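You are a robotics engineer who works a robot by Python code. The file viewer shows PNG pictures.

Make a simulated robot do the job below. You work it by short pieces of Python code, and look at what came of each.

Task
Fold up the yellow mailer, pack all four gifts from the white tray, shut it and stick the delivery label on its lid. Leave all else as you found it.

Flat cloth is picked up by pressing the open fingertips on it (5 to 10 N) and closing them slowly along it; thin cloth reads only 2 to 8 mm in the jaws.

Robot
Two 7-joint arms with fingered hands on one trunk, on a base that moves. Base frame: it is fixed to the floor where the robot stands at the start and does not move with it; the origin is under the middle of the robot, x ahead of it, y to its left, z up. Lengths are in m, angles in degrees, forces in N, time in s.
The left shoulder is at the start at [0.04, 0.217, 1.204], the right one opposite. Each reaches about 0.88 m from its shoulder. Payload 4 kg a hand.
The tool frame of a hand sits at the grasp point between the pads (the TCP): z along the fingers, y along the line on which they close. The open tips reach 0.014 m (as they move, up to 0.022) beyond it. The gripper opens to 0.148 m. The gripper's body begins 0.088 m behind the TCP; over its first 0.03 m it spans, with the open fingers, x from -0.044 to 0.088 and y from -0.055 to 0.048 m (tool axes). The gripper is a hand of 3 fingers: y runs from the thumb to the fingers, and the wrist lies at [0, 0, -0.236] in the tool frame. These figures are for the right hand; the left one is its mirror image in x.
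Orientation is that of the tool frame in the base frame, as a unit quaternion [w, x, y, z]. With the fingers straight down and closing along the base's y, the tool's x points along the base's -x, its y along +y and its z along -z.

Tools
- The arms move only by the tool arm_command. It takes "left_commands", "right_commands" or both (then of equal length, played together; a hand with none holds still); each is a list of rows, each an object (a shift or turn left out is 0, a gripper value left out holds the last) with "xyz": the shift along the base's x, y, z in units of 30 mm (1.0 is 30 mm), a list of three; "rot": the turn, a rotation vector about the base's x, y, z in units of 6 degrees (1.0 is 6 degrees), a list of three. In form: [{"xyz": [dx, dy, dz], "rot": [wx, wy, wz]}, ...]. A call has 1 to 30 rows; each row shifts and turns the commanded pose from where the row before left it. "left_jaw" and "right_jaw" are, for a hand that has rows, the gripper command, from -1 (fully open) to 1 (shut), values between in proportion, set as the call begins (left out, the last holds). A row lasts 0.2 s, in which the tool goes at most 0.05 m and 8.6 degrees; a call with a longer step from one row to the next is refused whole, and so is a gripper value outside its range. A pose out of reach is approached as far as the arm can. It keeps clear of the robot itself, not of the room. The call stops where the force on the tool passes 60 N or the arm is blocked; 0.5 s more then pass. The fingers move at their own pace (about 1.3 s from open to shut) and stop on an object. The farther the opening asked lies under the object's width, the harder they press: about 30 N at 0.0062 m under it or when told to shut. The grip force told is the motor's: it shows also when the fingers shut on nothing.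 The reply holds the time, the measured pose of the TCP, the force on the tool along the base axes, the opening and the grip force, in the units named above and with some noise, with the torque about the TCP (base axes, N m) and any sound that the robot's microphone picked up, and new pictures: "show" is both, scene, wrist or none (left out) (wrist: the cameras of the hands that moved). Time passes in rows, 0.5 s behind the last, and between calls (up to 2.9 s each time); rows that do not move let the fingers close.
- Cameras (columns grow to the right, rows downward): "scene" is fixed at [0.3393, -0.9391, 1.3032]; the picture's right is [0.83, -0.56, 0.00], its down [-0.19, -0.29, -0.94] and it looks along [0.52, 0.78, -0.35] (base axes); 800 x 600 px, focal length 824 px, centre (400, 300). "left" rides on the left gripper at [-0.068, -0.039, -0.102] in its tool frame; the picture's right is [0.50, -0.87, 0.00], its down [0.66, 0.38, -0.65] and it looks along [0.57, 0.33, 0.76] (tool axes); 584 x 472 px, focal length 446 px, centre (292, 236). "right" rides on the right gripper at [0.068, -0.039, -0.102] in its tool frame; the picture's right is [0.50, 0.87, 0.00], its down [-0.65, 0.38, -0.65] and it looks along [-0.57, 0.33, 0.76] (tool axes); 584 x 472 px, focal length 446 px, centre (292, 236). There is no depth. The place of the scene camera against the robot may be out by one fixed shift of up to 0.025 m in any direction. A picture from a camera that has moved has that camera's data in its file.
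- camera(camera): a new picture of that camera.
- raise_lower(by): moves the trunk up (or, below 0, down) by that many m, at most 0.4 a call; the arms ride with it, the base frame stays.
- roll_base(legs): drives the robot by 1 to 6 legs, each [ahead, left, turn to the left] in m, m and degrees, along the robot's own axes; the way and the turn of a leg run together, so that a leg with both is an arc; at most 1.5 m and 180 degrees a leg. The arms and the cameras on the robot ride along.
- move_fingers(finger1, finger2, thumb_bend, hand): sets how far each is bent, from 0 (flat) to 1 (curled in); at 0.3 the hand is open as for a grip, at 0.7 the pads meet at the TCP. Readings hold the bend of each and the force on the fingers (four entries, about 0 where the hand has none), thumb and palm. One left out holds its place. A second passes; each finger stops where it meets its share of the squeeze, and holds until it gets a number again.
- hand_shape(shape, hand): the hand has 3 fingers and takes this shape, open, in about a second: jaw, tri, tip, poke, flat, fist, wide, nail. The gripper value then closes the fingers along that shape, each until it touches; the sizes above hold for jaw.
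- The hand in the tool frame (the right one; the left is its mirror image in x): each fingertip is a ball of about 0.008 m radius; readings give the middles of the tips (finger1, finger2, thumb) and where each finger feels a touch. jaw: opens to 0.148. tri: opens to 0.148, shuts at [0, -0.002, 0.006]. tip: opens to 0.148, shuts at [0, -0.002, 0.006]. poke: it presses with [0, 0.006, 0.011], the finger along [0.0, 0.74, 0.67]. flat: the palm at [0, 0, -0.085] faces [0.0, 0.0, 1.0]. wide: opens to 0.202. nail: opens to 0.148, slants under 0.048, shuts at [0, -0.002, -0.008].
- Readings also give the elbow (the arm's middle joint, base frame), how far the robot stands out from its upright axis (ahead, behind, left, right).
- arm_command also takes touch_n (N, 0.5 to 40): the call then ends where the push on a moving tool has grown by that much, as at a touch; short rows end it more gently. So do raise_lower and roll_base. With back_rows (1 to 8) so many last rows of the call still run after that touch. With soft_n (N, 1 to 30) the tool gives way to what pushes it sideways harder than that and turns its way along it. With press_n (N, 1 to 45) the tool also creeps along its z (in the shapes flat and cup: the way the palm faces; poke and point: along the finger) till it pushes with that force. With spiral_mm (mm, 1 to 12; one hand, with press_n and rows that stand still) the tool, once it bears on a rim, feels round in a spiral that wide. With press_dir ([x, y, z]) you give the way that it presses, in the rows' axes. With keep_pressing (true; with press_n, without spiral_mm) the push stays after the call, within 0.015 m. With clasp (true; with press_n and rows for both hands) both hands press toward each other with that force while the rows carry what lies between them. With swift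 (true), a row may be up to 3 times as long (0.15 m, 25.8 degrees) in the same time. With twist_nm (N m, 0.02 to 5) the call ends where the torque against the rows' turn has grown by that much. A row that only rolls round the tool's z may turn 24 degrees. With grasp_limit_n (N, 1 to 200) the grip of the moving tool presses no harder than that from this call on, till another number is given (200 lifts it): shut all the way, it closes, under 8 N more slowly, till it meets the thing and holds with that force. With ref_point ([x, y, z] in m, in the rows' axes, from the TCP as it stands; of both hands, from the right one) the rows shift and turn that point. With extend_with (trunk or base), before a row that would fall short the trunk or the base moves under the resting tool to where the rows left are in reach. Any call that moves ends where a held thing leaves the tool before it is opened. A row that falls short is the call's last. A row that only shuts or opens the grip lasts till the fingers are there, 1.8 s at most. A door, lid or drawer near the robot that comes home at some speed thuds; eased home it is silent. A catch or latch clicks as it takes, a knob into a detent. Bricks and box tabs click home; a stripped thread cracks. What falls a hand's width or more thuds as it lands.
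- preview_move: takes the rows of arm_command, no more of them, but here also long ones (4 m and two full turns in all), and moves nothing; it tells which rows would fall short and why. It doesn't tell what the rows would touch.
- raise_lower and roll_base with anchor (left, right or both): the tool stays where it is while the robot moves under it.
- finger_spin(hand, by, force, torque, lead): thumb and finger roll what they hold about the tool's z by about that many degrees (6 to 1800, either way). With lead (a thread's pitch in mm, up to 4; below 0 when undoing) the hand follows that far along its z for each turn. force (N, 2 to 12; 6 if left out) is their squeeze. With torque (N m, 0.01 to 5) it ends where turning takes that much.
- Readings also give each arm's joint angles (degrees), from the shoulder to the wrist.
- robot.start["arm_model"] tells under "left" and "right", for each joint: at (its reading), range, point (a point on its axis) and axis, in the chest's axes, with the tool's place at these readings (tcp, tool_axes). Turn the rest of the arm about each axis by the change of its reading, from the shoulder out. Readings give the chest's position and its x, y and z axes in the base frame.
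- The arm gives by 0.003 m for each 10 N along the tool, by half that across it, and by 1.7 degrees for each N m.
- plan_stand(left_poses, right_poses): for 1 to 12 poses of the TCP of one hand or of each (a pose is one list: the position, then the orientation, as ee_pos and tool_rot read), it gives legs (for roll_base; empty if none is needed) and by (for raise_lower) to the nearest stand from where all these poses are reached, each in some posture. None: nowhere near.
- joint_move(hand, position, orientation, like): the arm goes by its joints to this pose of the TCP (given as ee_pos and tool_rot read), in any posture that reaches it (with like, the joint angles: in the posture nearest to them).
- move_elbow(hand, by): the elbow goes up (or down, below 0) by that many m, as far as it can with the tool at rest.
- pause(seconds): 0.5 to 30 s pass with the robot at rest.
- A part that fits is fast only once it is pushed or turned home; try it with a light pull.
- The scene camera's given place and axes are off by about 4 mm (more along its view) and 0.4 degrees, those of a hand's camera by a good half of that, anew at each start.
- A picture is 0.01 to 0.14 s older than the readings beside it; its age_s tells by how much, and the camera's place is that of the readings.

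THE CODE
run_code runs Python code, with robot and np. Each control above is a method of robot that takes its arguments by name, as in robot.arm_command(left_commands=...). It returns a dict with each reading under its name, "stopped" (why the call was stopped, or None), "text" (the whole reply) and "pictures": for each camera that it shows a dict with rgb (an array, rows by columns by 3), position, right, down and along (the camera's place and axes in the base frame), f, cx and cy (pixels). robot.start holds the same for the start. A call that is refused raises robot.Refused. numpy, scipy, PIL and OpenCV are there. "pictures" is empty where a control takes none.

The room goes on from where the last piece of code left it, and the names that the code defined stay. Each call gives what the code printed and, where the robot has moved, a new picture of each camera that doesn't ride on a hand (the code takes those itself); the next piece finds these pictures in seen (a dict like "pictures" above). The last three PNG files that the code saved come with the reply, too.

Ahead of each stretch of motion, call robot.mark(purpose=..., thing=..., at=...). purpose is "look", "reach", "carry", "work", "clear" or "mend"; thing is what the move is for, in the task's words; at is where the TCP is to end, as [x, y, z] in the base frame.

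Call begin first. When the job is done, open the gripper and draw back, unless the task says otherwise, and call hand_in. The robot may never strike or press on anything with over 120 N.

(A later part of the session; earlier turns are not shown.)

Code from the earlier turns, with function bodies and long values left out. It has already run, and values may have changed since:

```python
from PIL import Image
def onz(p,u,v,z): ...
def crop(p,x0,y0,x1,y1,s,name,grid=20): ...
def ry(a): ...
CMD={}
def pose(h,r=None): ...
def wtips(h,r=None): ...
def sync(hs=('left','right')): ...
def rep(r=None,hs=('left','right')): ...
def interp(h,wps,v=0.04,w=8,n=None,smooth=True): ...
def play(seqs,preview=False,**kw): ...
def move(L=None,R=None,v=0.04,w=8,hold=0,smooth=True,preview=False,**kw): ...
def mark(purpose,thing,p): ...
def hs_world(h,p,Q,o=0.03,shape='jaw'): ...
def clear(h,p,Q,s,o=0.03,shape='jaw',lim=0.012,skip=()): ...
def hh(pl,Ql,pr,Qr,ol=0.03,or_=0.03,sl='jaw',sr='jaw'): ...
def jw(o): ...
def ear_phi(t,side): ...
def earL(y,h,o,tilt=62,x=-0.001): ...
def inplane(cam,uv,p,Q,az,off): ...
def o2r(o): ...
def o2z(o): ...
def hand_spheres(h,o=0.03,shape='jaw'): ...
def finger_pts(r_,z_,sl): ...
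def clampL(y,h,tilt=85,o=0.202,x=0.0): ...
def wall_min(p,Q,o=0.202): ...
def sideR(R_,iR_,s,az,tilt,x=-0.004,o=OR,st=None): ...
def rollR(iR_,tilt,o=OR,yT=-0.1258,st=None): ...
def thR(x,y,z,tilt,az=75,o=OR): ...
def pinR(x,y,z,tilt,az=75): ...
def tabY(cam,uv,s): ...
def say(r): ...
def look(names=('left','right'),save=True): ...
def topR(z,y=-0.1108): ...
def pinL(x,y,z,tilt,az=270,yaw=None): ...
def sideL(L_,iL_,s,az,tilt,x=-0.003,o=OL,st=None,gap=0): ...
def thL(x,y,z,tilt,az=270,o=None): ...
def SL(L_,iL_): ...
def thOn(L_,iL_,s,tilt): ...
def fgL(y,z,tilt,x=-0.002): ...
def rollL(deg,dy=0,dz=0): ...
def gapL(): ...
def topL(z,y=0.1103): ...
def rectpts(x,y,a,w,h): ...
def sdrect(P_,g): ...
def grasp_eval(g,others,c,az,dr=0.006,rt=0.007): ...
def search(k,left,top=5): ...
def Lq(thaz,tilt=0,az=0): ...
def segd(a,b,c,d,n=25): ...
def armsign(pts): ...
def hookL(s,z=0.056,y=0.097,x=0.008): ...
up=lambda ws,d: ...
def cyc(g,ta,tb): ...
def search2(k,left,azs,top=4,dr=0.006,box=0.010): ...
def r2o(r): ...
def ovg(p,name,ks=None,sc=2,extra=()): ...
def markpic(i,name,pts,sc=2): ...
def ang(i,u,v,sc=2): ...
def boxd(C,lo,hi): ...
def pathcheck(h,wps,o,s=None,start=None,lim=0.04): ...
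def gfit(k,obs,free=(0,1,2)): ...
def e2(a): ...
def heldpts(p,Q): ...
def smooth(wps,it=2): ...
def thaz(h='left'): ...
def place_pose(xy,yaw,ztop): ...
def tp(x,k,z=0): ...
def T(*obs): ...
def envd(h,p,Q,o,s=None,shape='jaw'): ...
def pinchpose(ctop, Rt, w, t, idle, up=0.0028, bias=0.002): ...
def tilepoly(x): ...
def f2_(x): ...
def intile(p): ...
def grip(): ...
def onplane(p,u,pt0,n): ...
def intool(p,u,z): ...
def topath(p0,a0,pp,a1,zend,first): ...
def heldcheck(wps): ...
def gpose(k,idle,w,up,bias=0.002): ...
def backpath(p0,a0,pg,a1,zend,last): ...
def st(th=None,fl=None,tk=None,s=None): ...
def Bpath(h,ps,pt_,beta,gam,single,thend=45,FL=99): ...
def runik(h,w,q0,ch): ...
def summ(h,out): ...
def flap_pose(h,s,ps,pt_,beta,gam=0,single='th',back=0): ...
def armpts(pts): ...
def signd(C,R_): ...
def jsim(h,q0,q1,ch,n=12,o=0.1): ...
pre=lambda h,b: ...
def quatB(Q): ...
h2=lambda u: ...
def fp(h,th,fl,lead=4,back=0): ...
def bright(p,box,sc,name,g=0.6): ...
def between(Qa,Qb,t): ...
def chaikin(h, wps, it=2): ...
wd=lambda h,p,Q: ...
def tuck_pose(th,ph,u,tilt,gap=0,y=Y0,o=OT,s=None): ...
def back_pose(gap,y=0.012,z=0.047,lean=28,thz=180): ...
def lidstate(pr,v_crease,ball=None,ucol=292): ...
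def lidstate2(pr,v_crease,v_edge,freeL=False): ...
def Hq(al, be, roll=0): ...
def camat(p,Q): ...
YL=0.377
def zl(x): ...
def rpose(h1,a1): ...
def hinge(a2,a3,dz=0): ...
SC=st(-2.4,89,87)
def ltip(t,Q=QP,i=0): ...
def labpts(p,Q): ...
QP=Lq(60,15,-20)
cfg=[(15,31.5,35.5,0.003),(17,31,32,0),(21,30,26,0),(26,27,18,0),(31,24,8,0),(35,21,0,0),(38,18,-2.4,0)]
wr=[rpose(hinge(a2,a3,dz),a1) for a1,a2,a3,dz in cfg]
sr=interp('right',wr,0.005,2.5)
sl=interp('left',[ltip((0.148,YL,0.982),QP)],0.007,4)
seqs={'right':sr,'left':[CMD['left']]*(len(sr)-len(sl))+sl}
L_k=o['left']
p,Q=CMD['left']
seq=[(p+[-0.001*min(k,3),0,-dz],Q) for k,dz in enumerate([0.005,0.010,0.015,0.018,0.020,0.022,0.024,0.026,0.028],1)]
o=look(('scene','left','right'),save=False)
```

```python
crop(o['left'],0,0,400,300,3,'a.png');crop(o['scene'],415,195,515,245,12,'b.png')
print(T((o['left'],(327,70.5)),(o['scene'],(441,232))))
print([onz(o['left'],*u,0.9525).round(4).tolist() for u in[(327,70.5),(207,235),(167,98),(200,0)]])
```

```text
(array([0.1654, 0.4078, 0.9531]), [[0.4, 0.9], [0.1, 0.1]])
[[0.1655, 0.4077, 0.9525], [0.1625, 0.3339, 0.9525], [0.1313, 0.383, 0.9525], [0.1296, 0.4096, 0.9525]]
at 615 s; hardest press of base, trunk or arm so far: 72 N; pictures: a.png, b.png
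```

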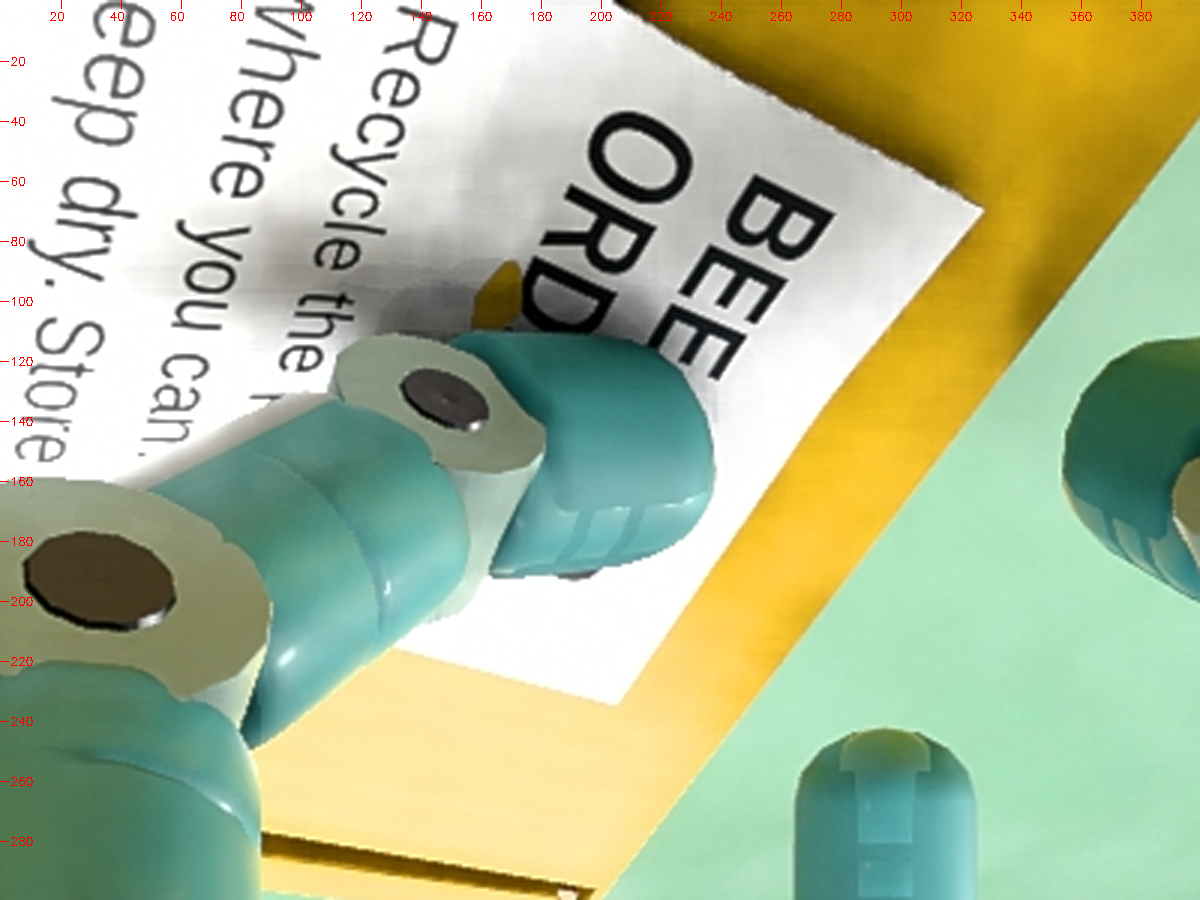

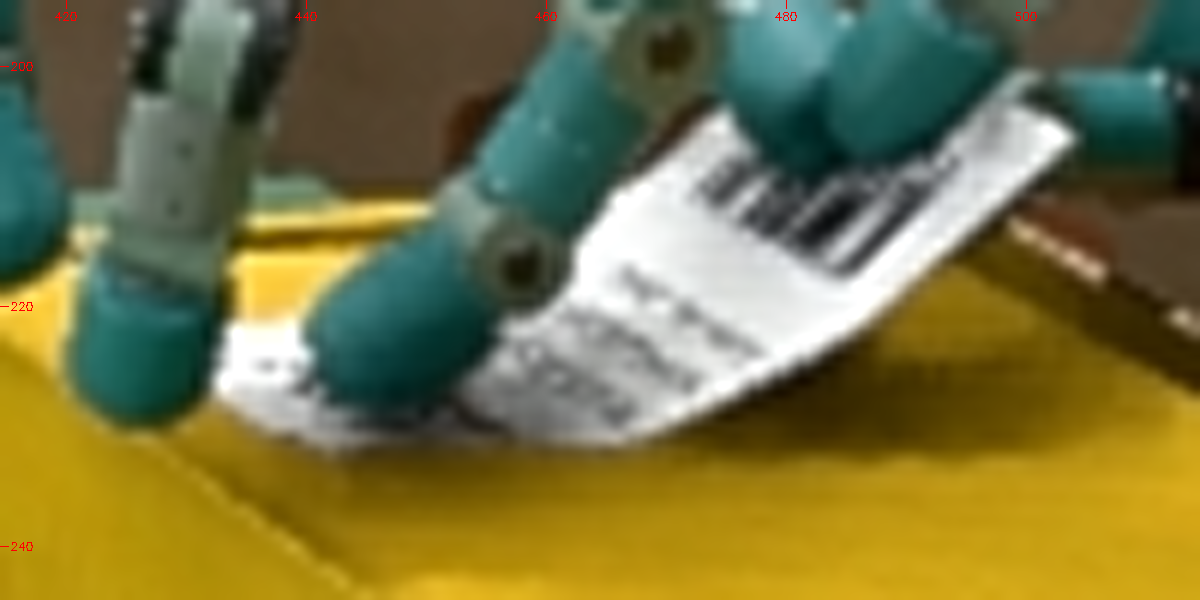

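```python
p,Q=pose('right')
print(clear('right',p,Q,SC,0.02,lim=0.012),'|',hh(*pose('left'),p,Q,0.041,0.02))
p0,Q0=CMD['right']
wr=chaikin('right',[(p0+[-0.02,-0.006,0.011],Q0),(p0+[-0.06,-0.035,0.02],Q0),(p0+[-0.10,-0.085,0.035],Q0)])
print([clear('right',*w_,SC,0.02,lim=0.008) for w_ in wr])
move(R=wr,v=0.02,preview=True)
mark('clear','delivery label',wr[-1][0])
r=play({'right':[CMD['right']]*2},right_jaw=jw(0.02));rep()
o=look(('scene','left','right'),save=False)
Image.fromarray(o['right']['rgb']).save('right.png');crop(o['scene'],395,130,585,310,6,'b.png')
```

```text
lid-th1:3 F-th1:4 lid-th0:5 tuck-th1:7 F-th2:7 lid-thtip:10 tuck-th0:12 | f12-f2tip:13
['F-th1:7', '', '', '', '', '', '', '', '']
right hand would fall short: row 5, 6, 7, 8 (row 5: joint 4 at its end (1 is at the shoulder); short by 0.003 m and 0.0 degrees; the last pose is in reach with the trunk moved by -0.45 m; with extend_with the robot looks for a place from which the rows are in reach)
right fingertips at the last pose, as now bent (base frame): [[1.28, 0.113, 1.021], [1.278, 0.122, 1.018], [1.285, 0.115, 1.012]]
L p [0.1722 0.3761 0.9724] z [ 0.24 -0.09 -0.97] y [-0.49 -0.87 -0.04] F [ 0.4 -0.3  3.8] M [0.04 0.06 0.  ] open 0.0407 grip 0.1 wide [0.59, 0.59, 0.59] ff [3.7, 0.0, 0.0, 0.1, 0.0, 0.0]
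   tips [[0.1471, 0.3753, 0.9594], [0.1878, 0.3514, 0.9727], [0.1876, 0.4, 0.9681]] elbow [-0.042  0.617  1.287] q [85.9, 1.2, -107.1, 70.7, 100.6, -72.2, -34.0]
R p [0.0673 0.3743 0.9852] z [ 0.69  0.51 -0.51] y [0.57 0.04 0.82] F [-0.1 -1.1 -0.1] M [-0.   -0.02 -0.02] open 0.0213 grip 0.0 wide [0.65, 0.65, 0.64] ff [0.0, 0.1, 0.1, 0.1, 0.9, 0.0]
   tips [[0.0698, 0.3904, 0.9932], [0.0825, 0.3649, 0.9844], [0.0595, 0.3771, 0.9647]] elbow [-0.087 -0.023  1.136] q [51.0, 40.7, -91.0, 129.3, 15.4, -76.8, 115.6]
t | 616.9 | chest | [-0.411  0.364  1.319] | left_mean force: [-0.13, -0.23, 3.22] | left_touch: [[-0.0255, 0.0089, 0.0153], -, -] | right_mean force: [-0.22, 0.65, -0.17] | right_touch: [-, -, [-0.0003, -0.014, 0.0054]] | right joints allow a turn about the tool's z of: [140.0, -340.0] | hardest press of base, trunk or arm so far: 72 N
at 617 s; hardest press of base, trunk or arm so far: 72 N; pictures: scene, right.png, b.png
```

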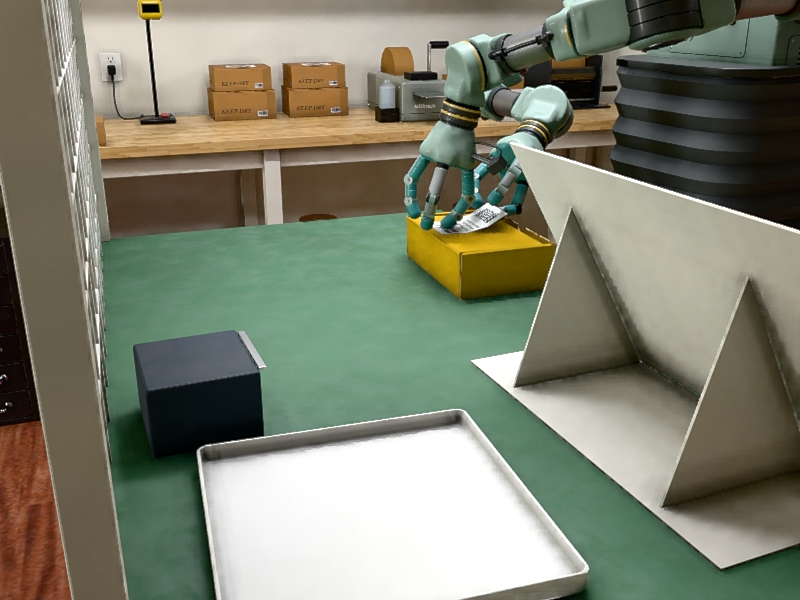

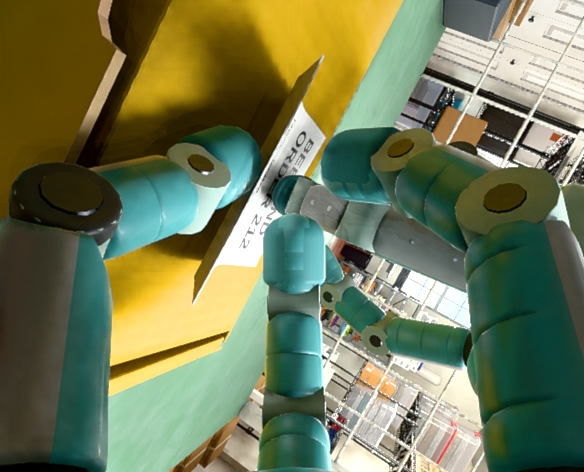

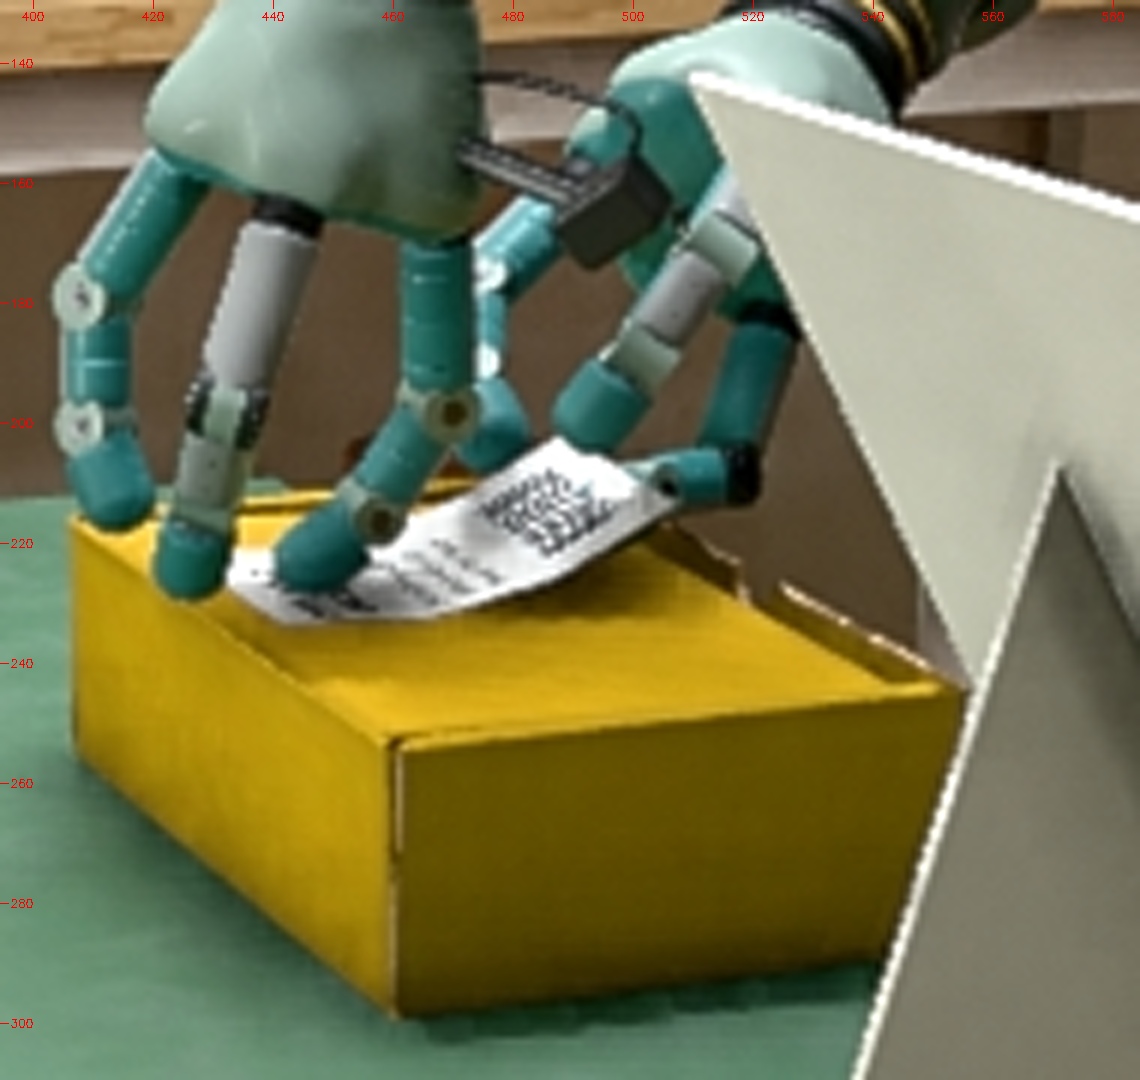

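```python
wr=[(p0+[-0.02,-0.005,0.006],Q0),(p0+[-0.048,-0.018,0.010],Q0)]
print([clear('right',*w_,SC,0.021,lim=0.008) for w_ in interp('right',wr,0.006)])
move(R=wr,v=0.006,preview=True)
mark('clear','delivery label',wr[-1][0])
r=move(R=wr,v=0.006,touch_n=4);rep()
o=look(('scene','left','right'),save=False)
Image.fromarray(o['left']['rgb']).save('left.png');Image.fromarray(o['right']['rgb']).save('right.png');crop(o['scene'],395,130,585,310,6,'b.png')
```

```text
['lid-th1:3 F-th1:3 lid-th0:5 tuck-th1:6', 'F-th1:4 lid-th1:4 tuck-th1:6 lid-th0:6', 'F-th1:4 lid-th1:7', 'F-th1:5 F-th0:8', 'F-th1:6', '', '', '', '', '']
every row is in reach
right fingertips at the last pose, as now bent (base frame): [[1.211, 0.05, 1.003], [1.205, 0.078, 0.994], [1.224, 0.061, 0.975]]
L p [0.1699 0.3755 0.9734] z [ 0.24 -0.09 -0.97] y [-0.49 -0.87 -0.04] F [-0.4 -0.2  2.9] M [ 0.02  0.13 -0.02] open 0.0415 grip 0.0 wide [0.58, 0.59, 0.59] ff [3.1, 0.1, 0.1, 0.0, 0.0, 0.0]
   tips [[0.1421, 0.3747, 0.9613], [0.1855, 0.3508, 0.9736], [0.1853, 0.3994, 0.969]] elbow [-0.046  0.614  1.288] q [86.1, 1.2, -107.1, 70.9, 100.8, -72.3, -33.8]
R p [0.0633 0.3699 0.9866] z [ 0.69  0.5  -0.51] y [0.58 0.04 0.82] F [ 0.2 -1.6  0.2] M [-0.01  0.01 -0.01] open 0.0208 grip 0.0 wide [0.65, 0.65, 0.64] ff [0.0, 0.0, 0.0, 0.0, 0.9, 0.1]
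   tips [[0.0659, 0.386, 0.9946], [0.0785, 0.3604, 0.9857], [0.0564, 0.3724, 0.967]] elbow [-0.091 -0.027  1.131] q [50.2, 41.2, -90.4, 130.4, 15.4, -77.6, 115.3]
t | 618.4 | chest | [-0.411  0.364  1.319] | left_touch: [[-0.0283, 0.0115, 0.0161], -, -] | right_touch: [-, -, [-0.0014, -0.0117, 0.0072]] | right joints allow a turn about the tool's z of: [140.0, -340.0] | hardest press of base, trunk or arm so far: 72 N | stopped in row 4 (right hand): the force on the tool changed by as much as was asked; the commanded pose now lies on the row's line, as far along as the tool got
at 619 s; hardest press of base, trunk or arm so far: 72 N; pictures: scene, left.png, right.png, b.png
```

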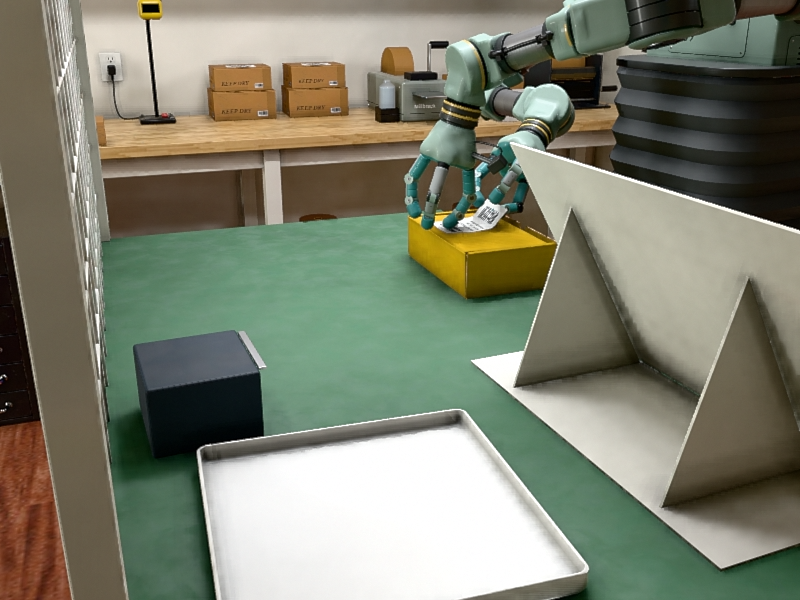

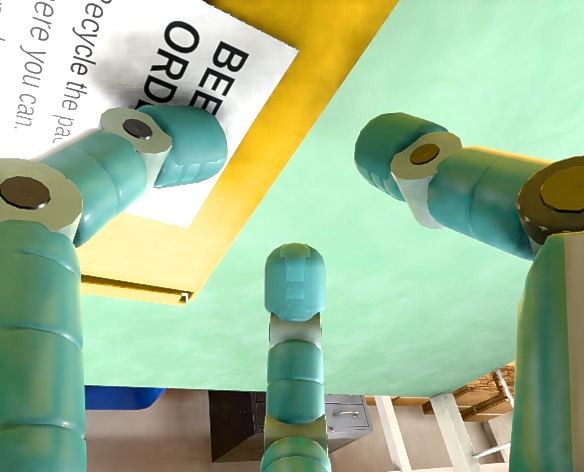

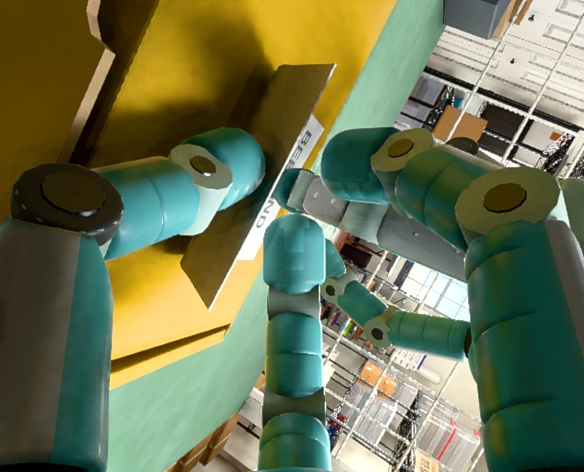

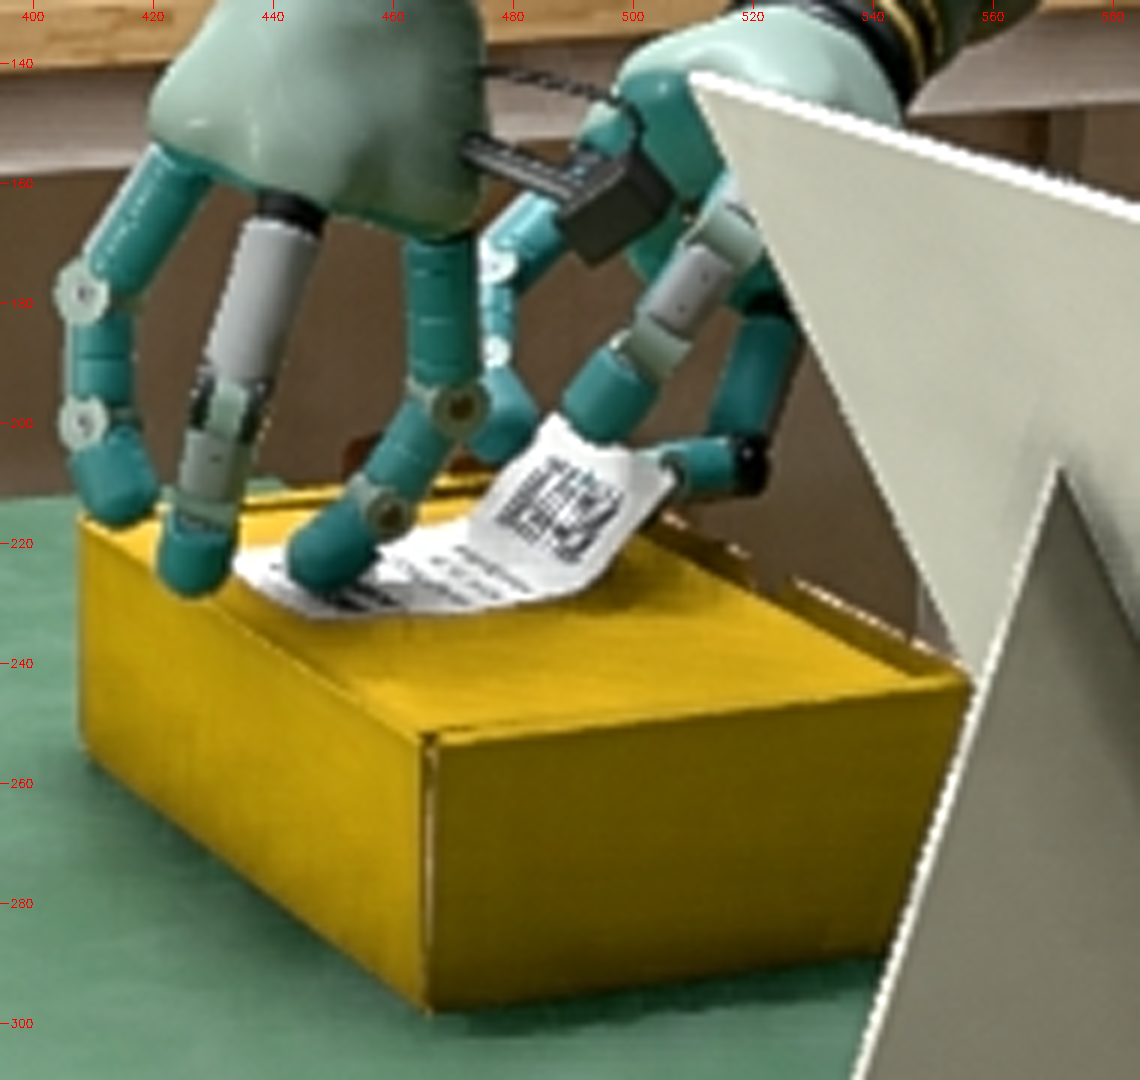

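```python
S_m,L_m,R_m=o['scene'],o['left'],o['right']
crop(R_m,60,40,360,330,4,'a.png');crop(S_m,460,180,540,240,14,'b.png',grid=10)
print('FL',T((R_m,(335,64.5)),(S_m,(507,208))),'FR',T((R_m,(208.5,309)),(S_m,(486.5,198.5))))
print('H1L',T((R_m,(279,65.5)),(S_m,(493,228))),'H1R',T((R_m,(181,264)),(S_m,(473,215))))
print('lid edge',[onz(L_m,*u,0.9525).round(4).tolist() for u in[(397,0),(190,302)]],'label',[onz(L_m,*u,0.9535).round(4).tolist() for u in[(299,51),(190,227)]])
C,R_,N=hs_world('right',*pose('right'),0.026)
print([(n,c.round(3).tolist()) for c,n in zip(C,N) if n.startswith('th')][::2])
```

```text
FL (array([0.0539, 0.4082, 0.982 ]), [[0.7, 1.0], [0.1, 0.2]]) FR (array([0.0547, 0.3336, 0.9809]), [[-0.3, -0.5], [-0.0, -0.1]])
H1L (array([0.0786, 0.4093, 0.9533]), [[-2.2, -3.6], [-0.5, -0.6]]) H1R (array([0.0782, 0.3335, 0.9549]), [[-0.5, -0.7], [-0.1, -0.1]])
lid edge [[0.1704, 0.4309, 0.9525], [0.1739, 0.2857, 0.9525]] label [[0.1552, 0.4098, 0.9535], [0.1547, 0.336, 0.9535]]
[('thtip', [0.055, 0.372, 0.966]), ('th0', [0.049, 0.37, 0.964]), ('th0', [0.042, 0.367, 0.962]), ('th1', [0.036, 0.364, 0.96]), ('th1', [0.024, 0.358, 0.962]), ('th1', [0.012, 0.351, 0.964]), ('th2', [0.002, 0.343, 0.973]), ('th2', [-0.008, 0.334, 0.989])]
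at 619 s; hardest press of base, trunk or arm so far: 72 N; pictures: a.png, b.png
```

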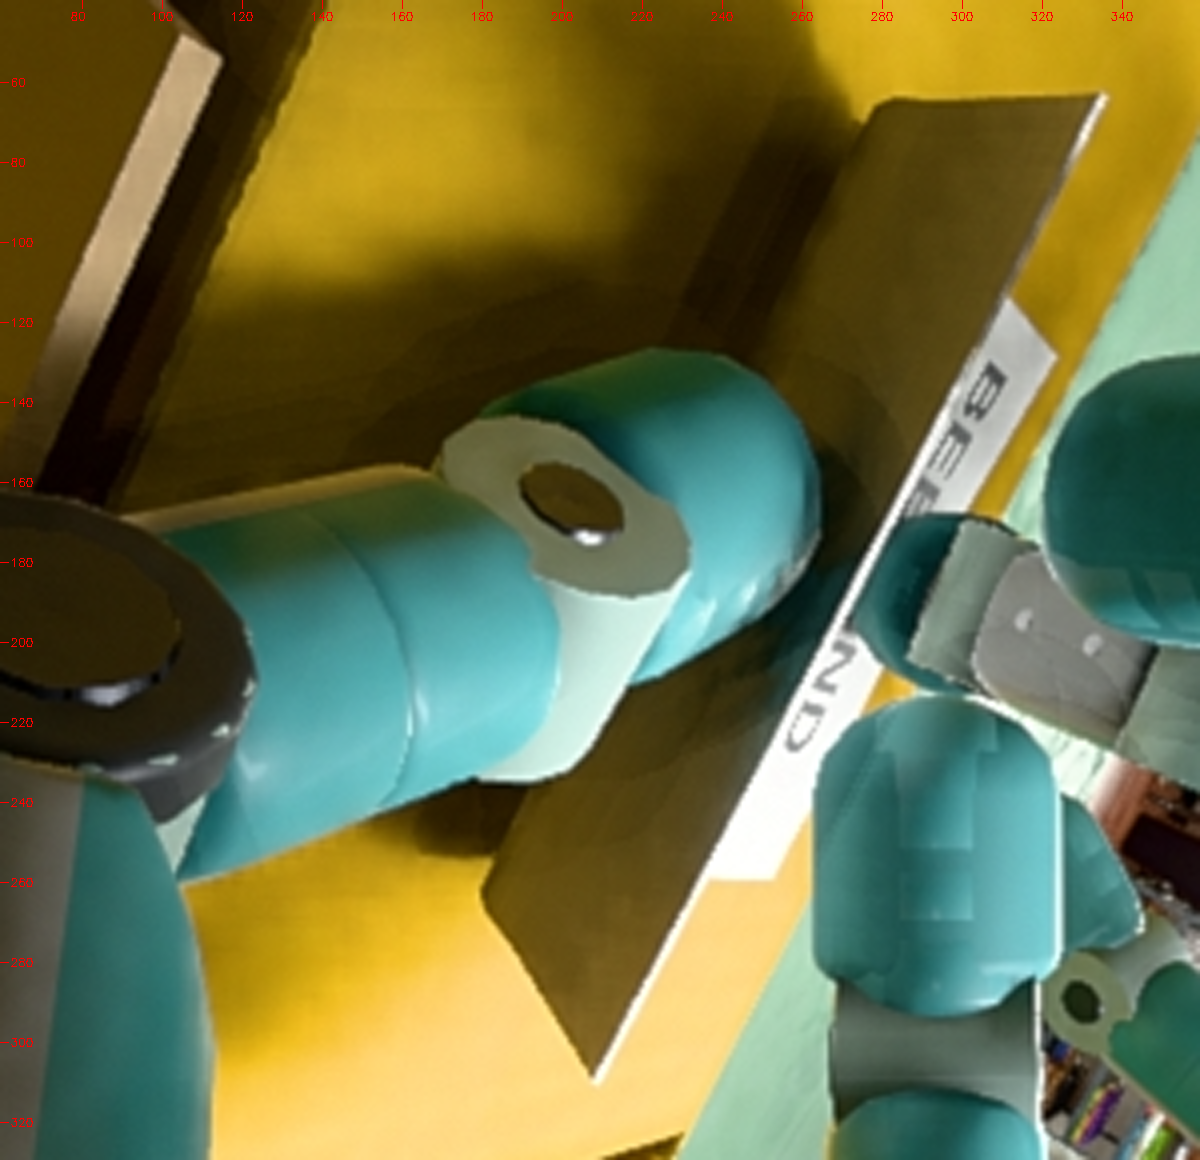

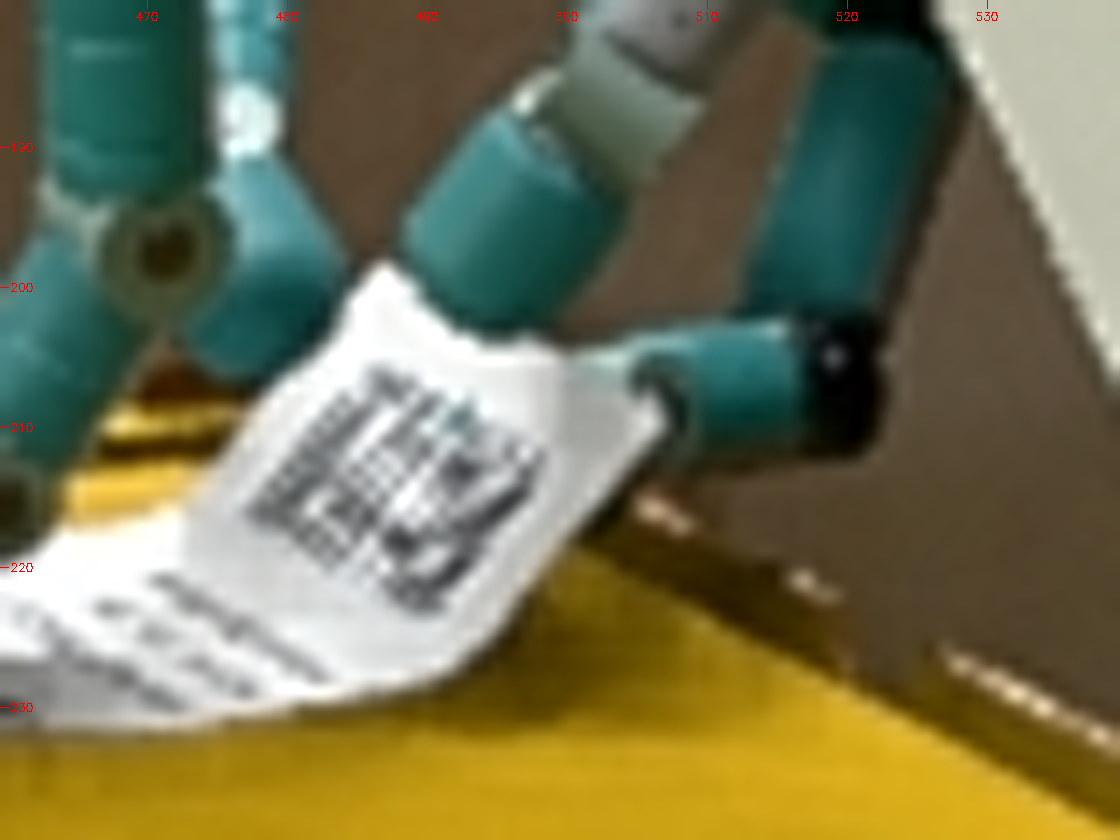

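```python
sync()
mark('work','delivery label',CMD['left'][0]+[0,0,-0.004])
r=play({'left':[CMD['left']]*8},press_n=10,press_dir=[0,0,-1],keep_pressing=True);rep()
o=look(('scene','left','right'),save=False)
Image.fromarray(o['left']['rgb']).save('left.png');Image.fromarray(o['right']['rgb']).save('right.png');crop(o['scene'],395,130,585,310,6,'b.png')
```

```text
L p [0.1716 0.3759 0.971 ] z [ 0.24 -0.09 -0.97] y [-0.5  -0.87 -0.04] F [-2.1 -0.4  9.8] M [ 0.04  0.26 -0.01] open 0.041 grip 0.0 wide [0.61, 0.59, 0.59] ff [10.2, 0.0, 0.0, 0.0, 0.0, 0.0]
   tips [[0.1469, 0.3755, 0.9604], [0.1871, 0.3512, 0.9712], [0.187, 0.3998, 0.9666]] elbow [-0.045  0.615  1.285] q [85.6, 1.0, -107.0, 70.1, 100.8, -72.3, -34.5]
R p [0.0619 0.3701 0.9869] z [ 0.69  0.51 -0.51] y [0.58 0.04 0.82] F [-0.  -0.3  0. ] M [0.   0.02 0.01] open 0.0198 grip 0.2 wide [0.65, 0.65, 0.64] ff [0.0, 0.0, 0.0, 0.0, 0.7, 0.0]
   tips [[0.0644, 0.3862, 0.9949], [0.0771, 0.3608, 0.986], [0.055, 0.3726, 0.9673]] elbow [-0.087 -0.028  1.131] q [50.3, 41.1, -90.4, 130.2, 15.4, -77.3, 115.2]
t | 620.3 | chest | [-0.411  0.365  1.319] | left_mean force: [2.36, -1.14, 7.15] | left_still pressing with: 10 | left_touch: [[-0.024, 0.0081, 0.0139], -, -] | right_mean force: [0.2, 0.3, -0.2] | right_touch: [-, -, [-0.0013, -0.0125, 0.0072]] | left joints allow a turn about the tool's z of: [130.0, -220.0] | hardest press of base, trunk or arm so far: 72 N
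at 620 s; hardest press of base, trunk or arm so far: 72 N; pictures: scene, left.png, right.png, b.png
```

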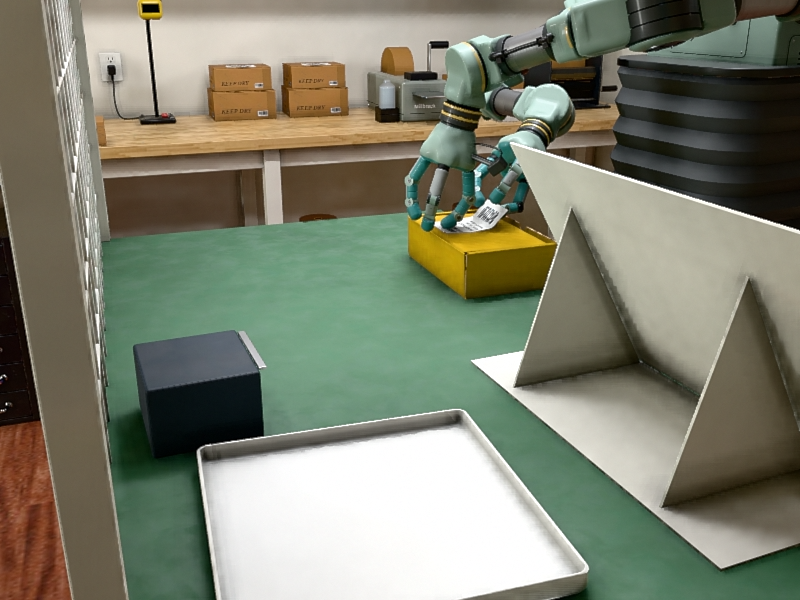

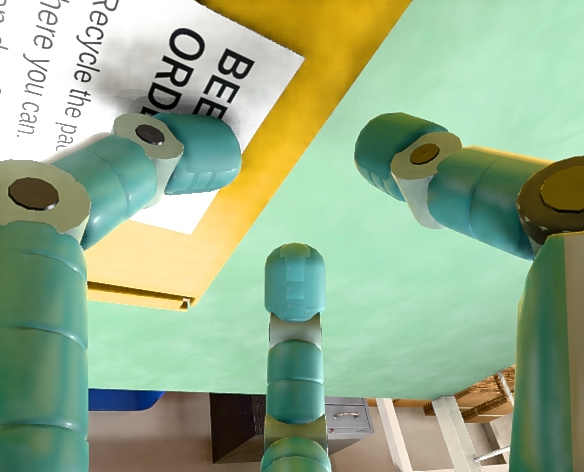

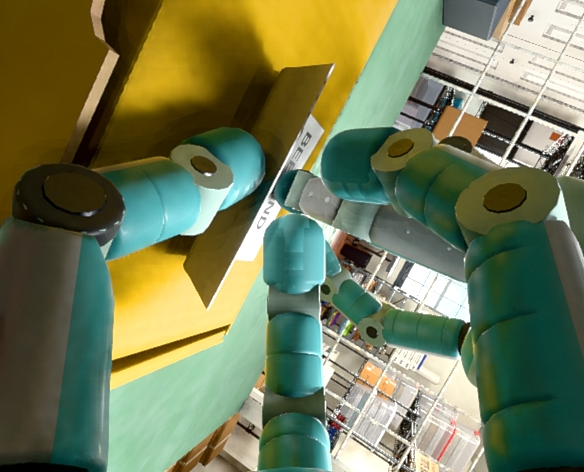

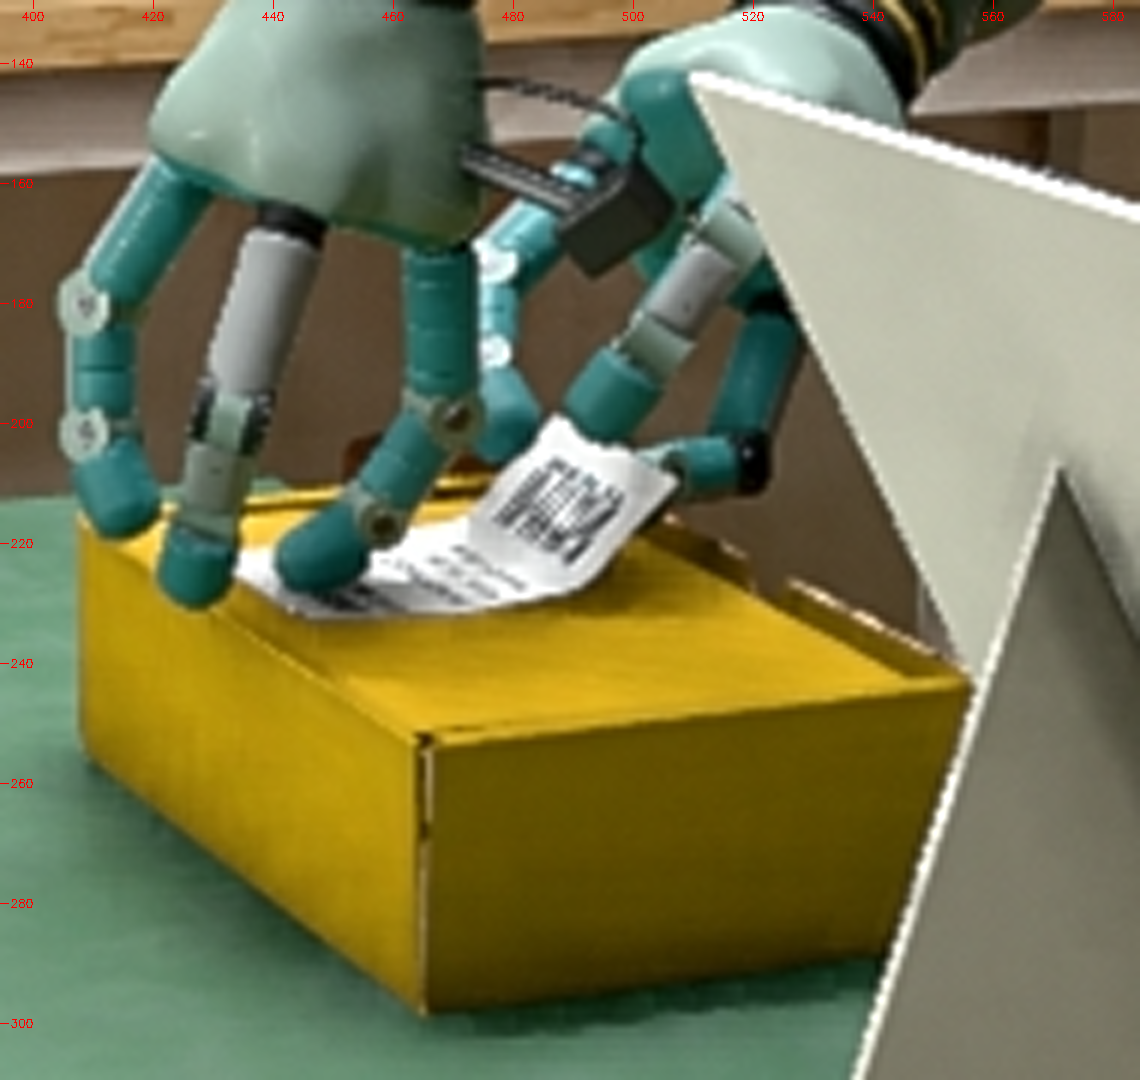

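```python
SC=st(-2.4,89,87);SC.update(x=0.0945,y=0.396,yaw=1.3)
sync(('right',));p0,Q0=CMD['right'];th0=wtips('right')[2];THT=(th0-p0)@Q0
def rth(d,a): Qn=ry(a)@Q0;return (th0+np.array(d)-Qn@THT,Qn)
wr=[rth((-0.008,0,0.0005),4),rth((-0.022,-0.001,0.002),9),rth((-0.042,-0.004,0.006),11)]
sr=interp('right',wr,0.004,2)
print([(clear('right',*w_,SC,0.024,lim=0.008),hh(*pose('left'),*w_,0.041,0.021)) for w_ in sr])
play({'right':sr},preview=True)
mark('mend','delivery label',wr[-1][0])
r=play({'right':sr},touch_n=7);rep()
o=look(('scene','left','right'),save=False)
Image.fromarray(o['left']['rgb']).save('left.png');Image.fromarray(o['right']['rgb']).save('right.png');crop(o['scene'],395,130,585,310,6,'b.png')
```

```text
[('lid-th1:5 F-th1:5 lid-th0:7 tuck-th1:7', 'f12-f2tip:21'), ('F-th1:6 lid-th1:6 lid-th0:7 tuck-th1:8', 'f12-f2tip:23'), ('F-th1:6 lid-th1:7', 'f12-f2tip:26'), ('F-th1:5', 'f12-f2tip:30'), ('F-th1:6 F-th0:8', 'f12-f2tip:33'), ('F-th1:7', 'f12-f2tip:37'), ('', 'f12-f2tip:40'), ('', 'f12-f2tip:43'), ('', 'f12-f2tip:47'), ('', 'f12-f2tip:50'), ('', 'f12-f2tip:53'), ('', 'f12-f2tip:55')]
every row is in reach
right fingertips at the last pose, as now bent (base frame): [[1.202, 0.039, 0.998], [1.198, 0.067, 0.987], [1.22, 0.049, 0.974]]
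L p [0.1719 0.3758 0.9725] z [ 0.24 -0.09 -0.97] y [-0.5  -0.87 -0.04] F [-1.8  0.4 11.7] M [0.02 0.33 0.01] open 0.0409 grip 0.1 wide [0.59, 0.59, 0.59] ff [11.6, 0.1, 0.0, 0.0, 0.0, 0.0]
   tips [[0.1466, 0.3748, 0.9598], [0.1874, 0.3511, 0.9726], [0.1874, 0.3997, 0.9681]] elbow [-0.043  0.618  1.285] q [85.7, 1.1, -106.9, 70.1, 100.8, -72.4, -34.5]
R p [0.0568 0.3712 0.9859] z [ 0.66  0.5  -0.56] y [0.63 0.03 0.78] F [ 0.1 -0.9  0.3] M [-0.02 -0.01  0.  ] open 0.0219 grip 0.1 wide [0.65, 0.65, 0.63] ff [0.0, 0.0, 0.1, 0.0, 0.5, 0.0]
   tips [[0.06, 0.3873, 0.9937], [0.0718, 0.3617, 0.984], [0.0478, 0.3742, 0.969]] elbow [-0.086 -0.027  1.138] q [51.1, 41.1, -89.4, 131.2, 21.4, -78.5, 115.1]
t | 621.9 | chest | [-0.411  0.365  1.319] | left_still pressing with: 10 | left_touch: [[-0.0254, 0.0101, 0.015], -, -] | right_touch: [-, -, [0.0014, -0.0118, 0.0031]] | right joints allow a turn about the tool's z of: [140.0, -340.0] | hardest press of base, trunk or arm so far: 72 N | stopped in row 5 (right hand): the force on the tool changed by as much as was asked; the commanded pose now lies on the row's line, as far along as the tool got
at 622 s; hardest press of base, trunk or arm so far: 72 N; pictures: scene, left.png, right.png, b.png
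```

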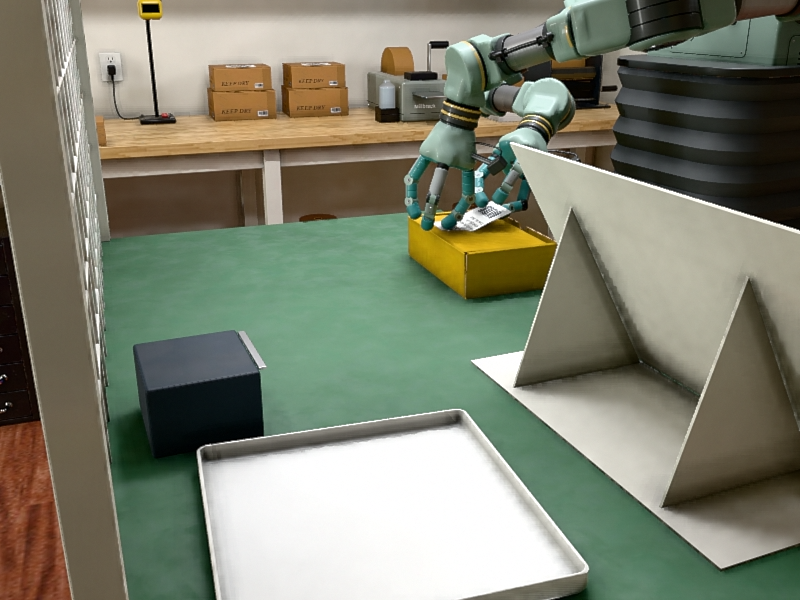

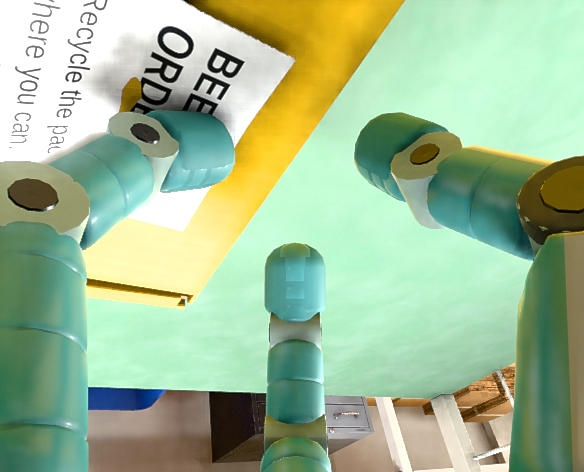

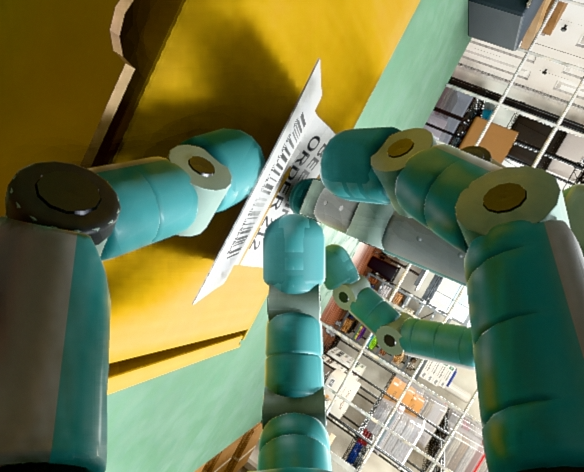

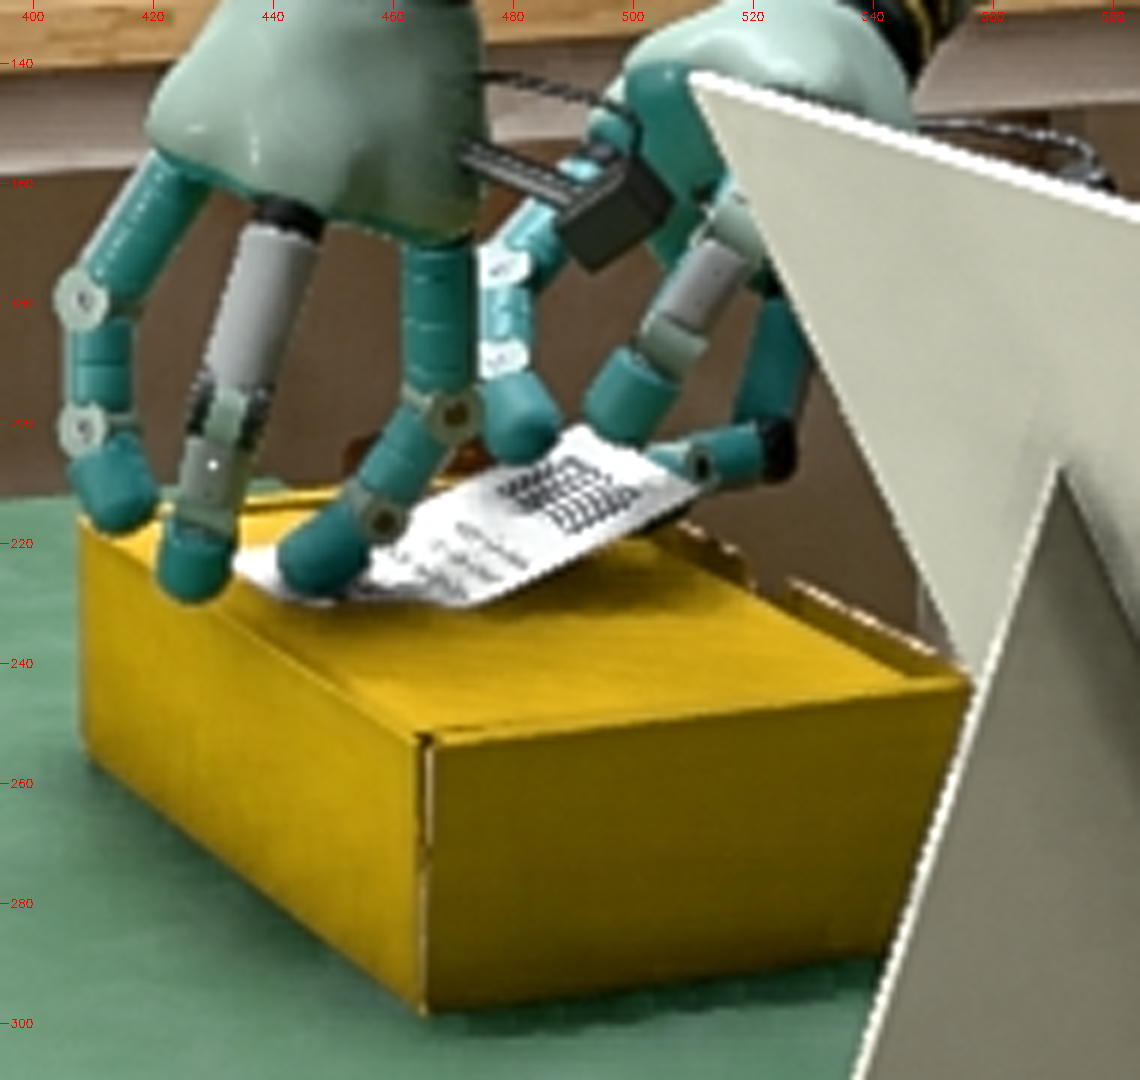

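```python
S_n,L_n,R_n=o['scene'],o['left'],o['right']
crop(R_n,120,40,400,320,4,'a.png');crop(S_n,425,185,535,245,11,'b.png',grid=10);crop(L_n,0,0,420,320,3,'c.png')
FLn=T((R_n,(320,59)),(S_n,(512,211)));FRn=T((R_n,(192.5,304)),(S_n,(491,200)));print('FL',FLn,'FR',FRn)
m=(FLn[0]+FRn[0])/2;print('front mid',m.round(4),'thumb',wtips('right')[2].round(4))
p,Q=pose('right');print('touch',(p+Q@np.array([0.0014,-0.0118,0.0031])).round(4))
print('lid edge',[onz(L_n,*u,0.9525).round(4).tolist() for u in[(404,0),(190,304)]],'label',[onz(L_n,*u,0.954).round(4).tolist() for u in[(295,58),(183,231)]])
print('BL',T((L_n,(295,58)),(S_n,(447,229.5))))
```

```text
FL (array([0.0464, 0.4097, 0.9776]), [[-1.3, -2.1], [-0.2, -0.3]]) FR (array([0.0465, 0.3342, 0.9776]), [[0.2, 0.2], [0.0, 0.1]])
front mid [0.0465 0.372  0.9776] thumb [0.0478 0.3742 0.969 ]
touch [0.0509 0.3736 0.9754]
lid edge [[0.1706, 0.4326, 0.9525], [0.1729, 0.2906, 0.9525]] label [[0.1544, 0.4099, 0.954], [0.1523, 0.3386, 0.954]]
BL (array([0.155 , 0.4096, 0.9559]), [[3.0, 6.2], [0.8, 0.6]])
at 622 s; hardest press of base, trunk or arm so far: 72 N; pictures: a.png, b.png, c.png
```

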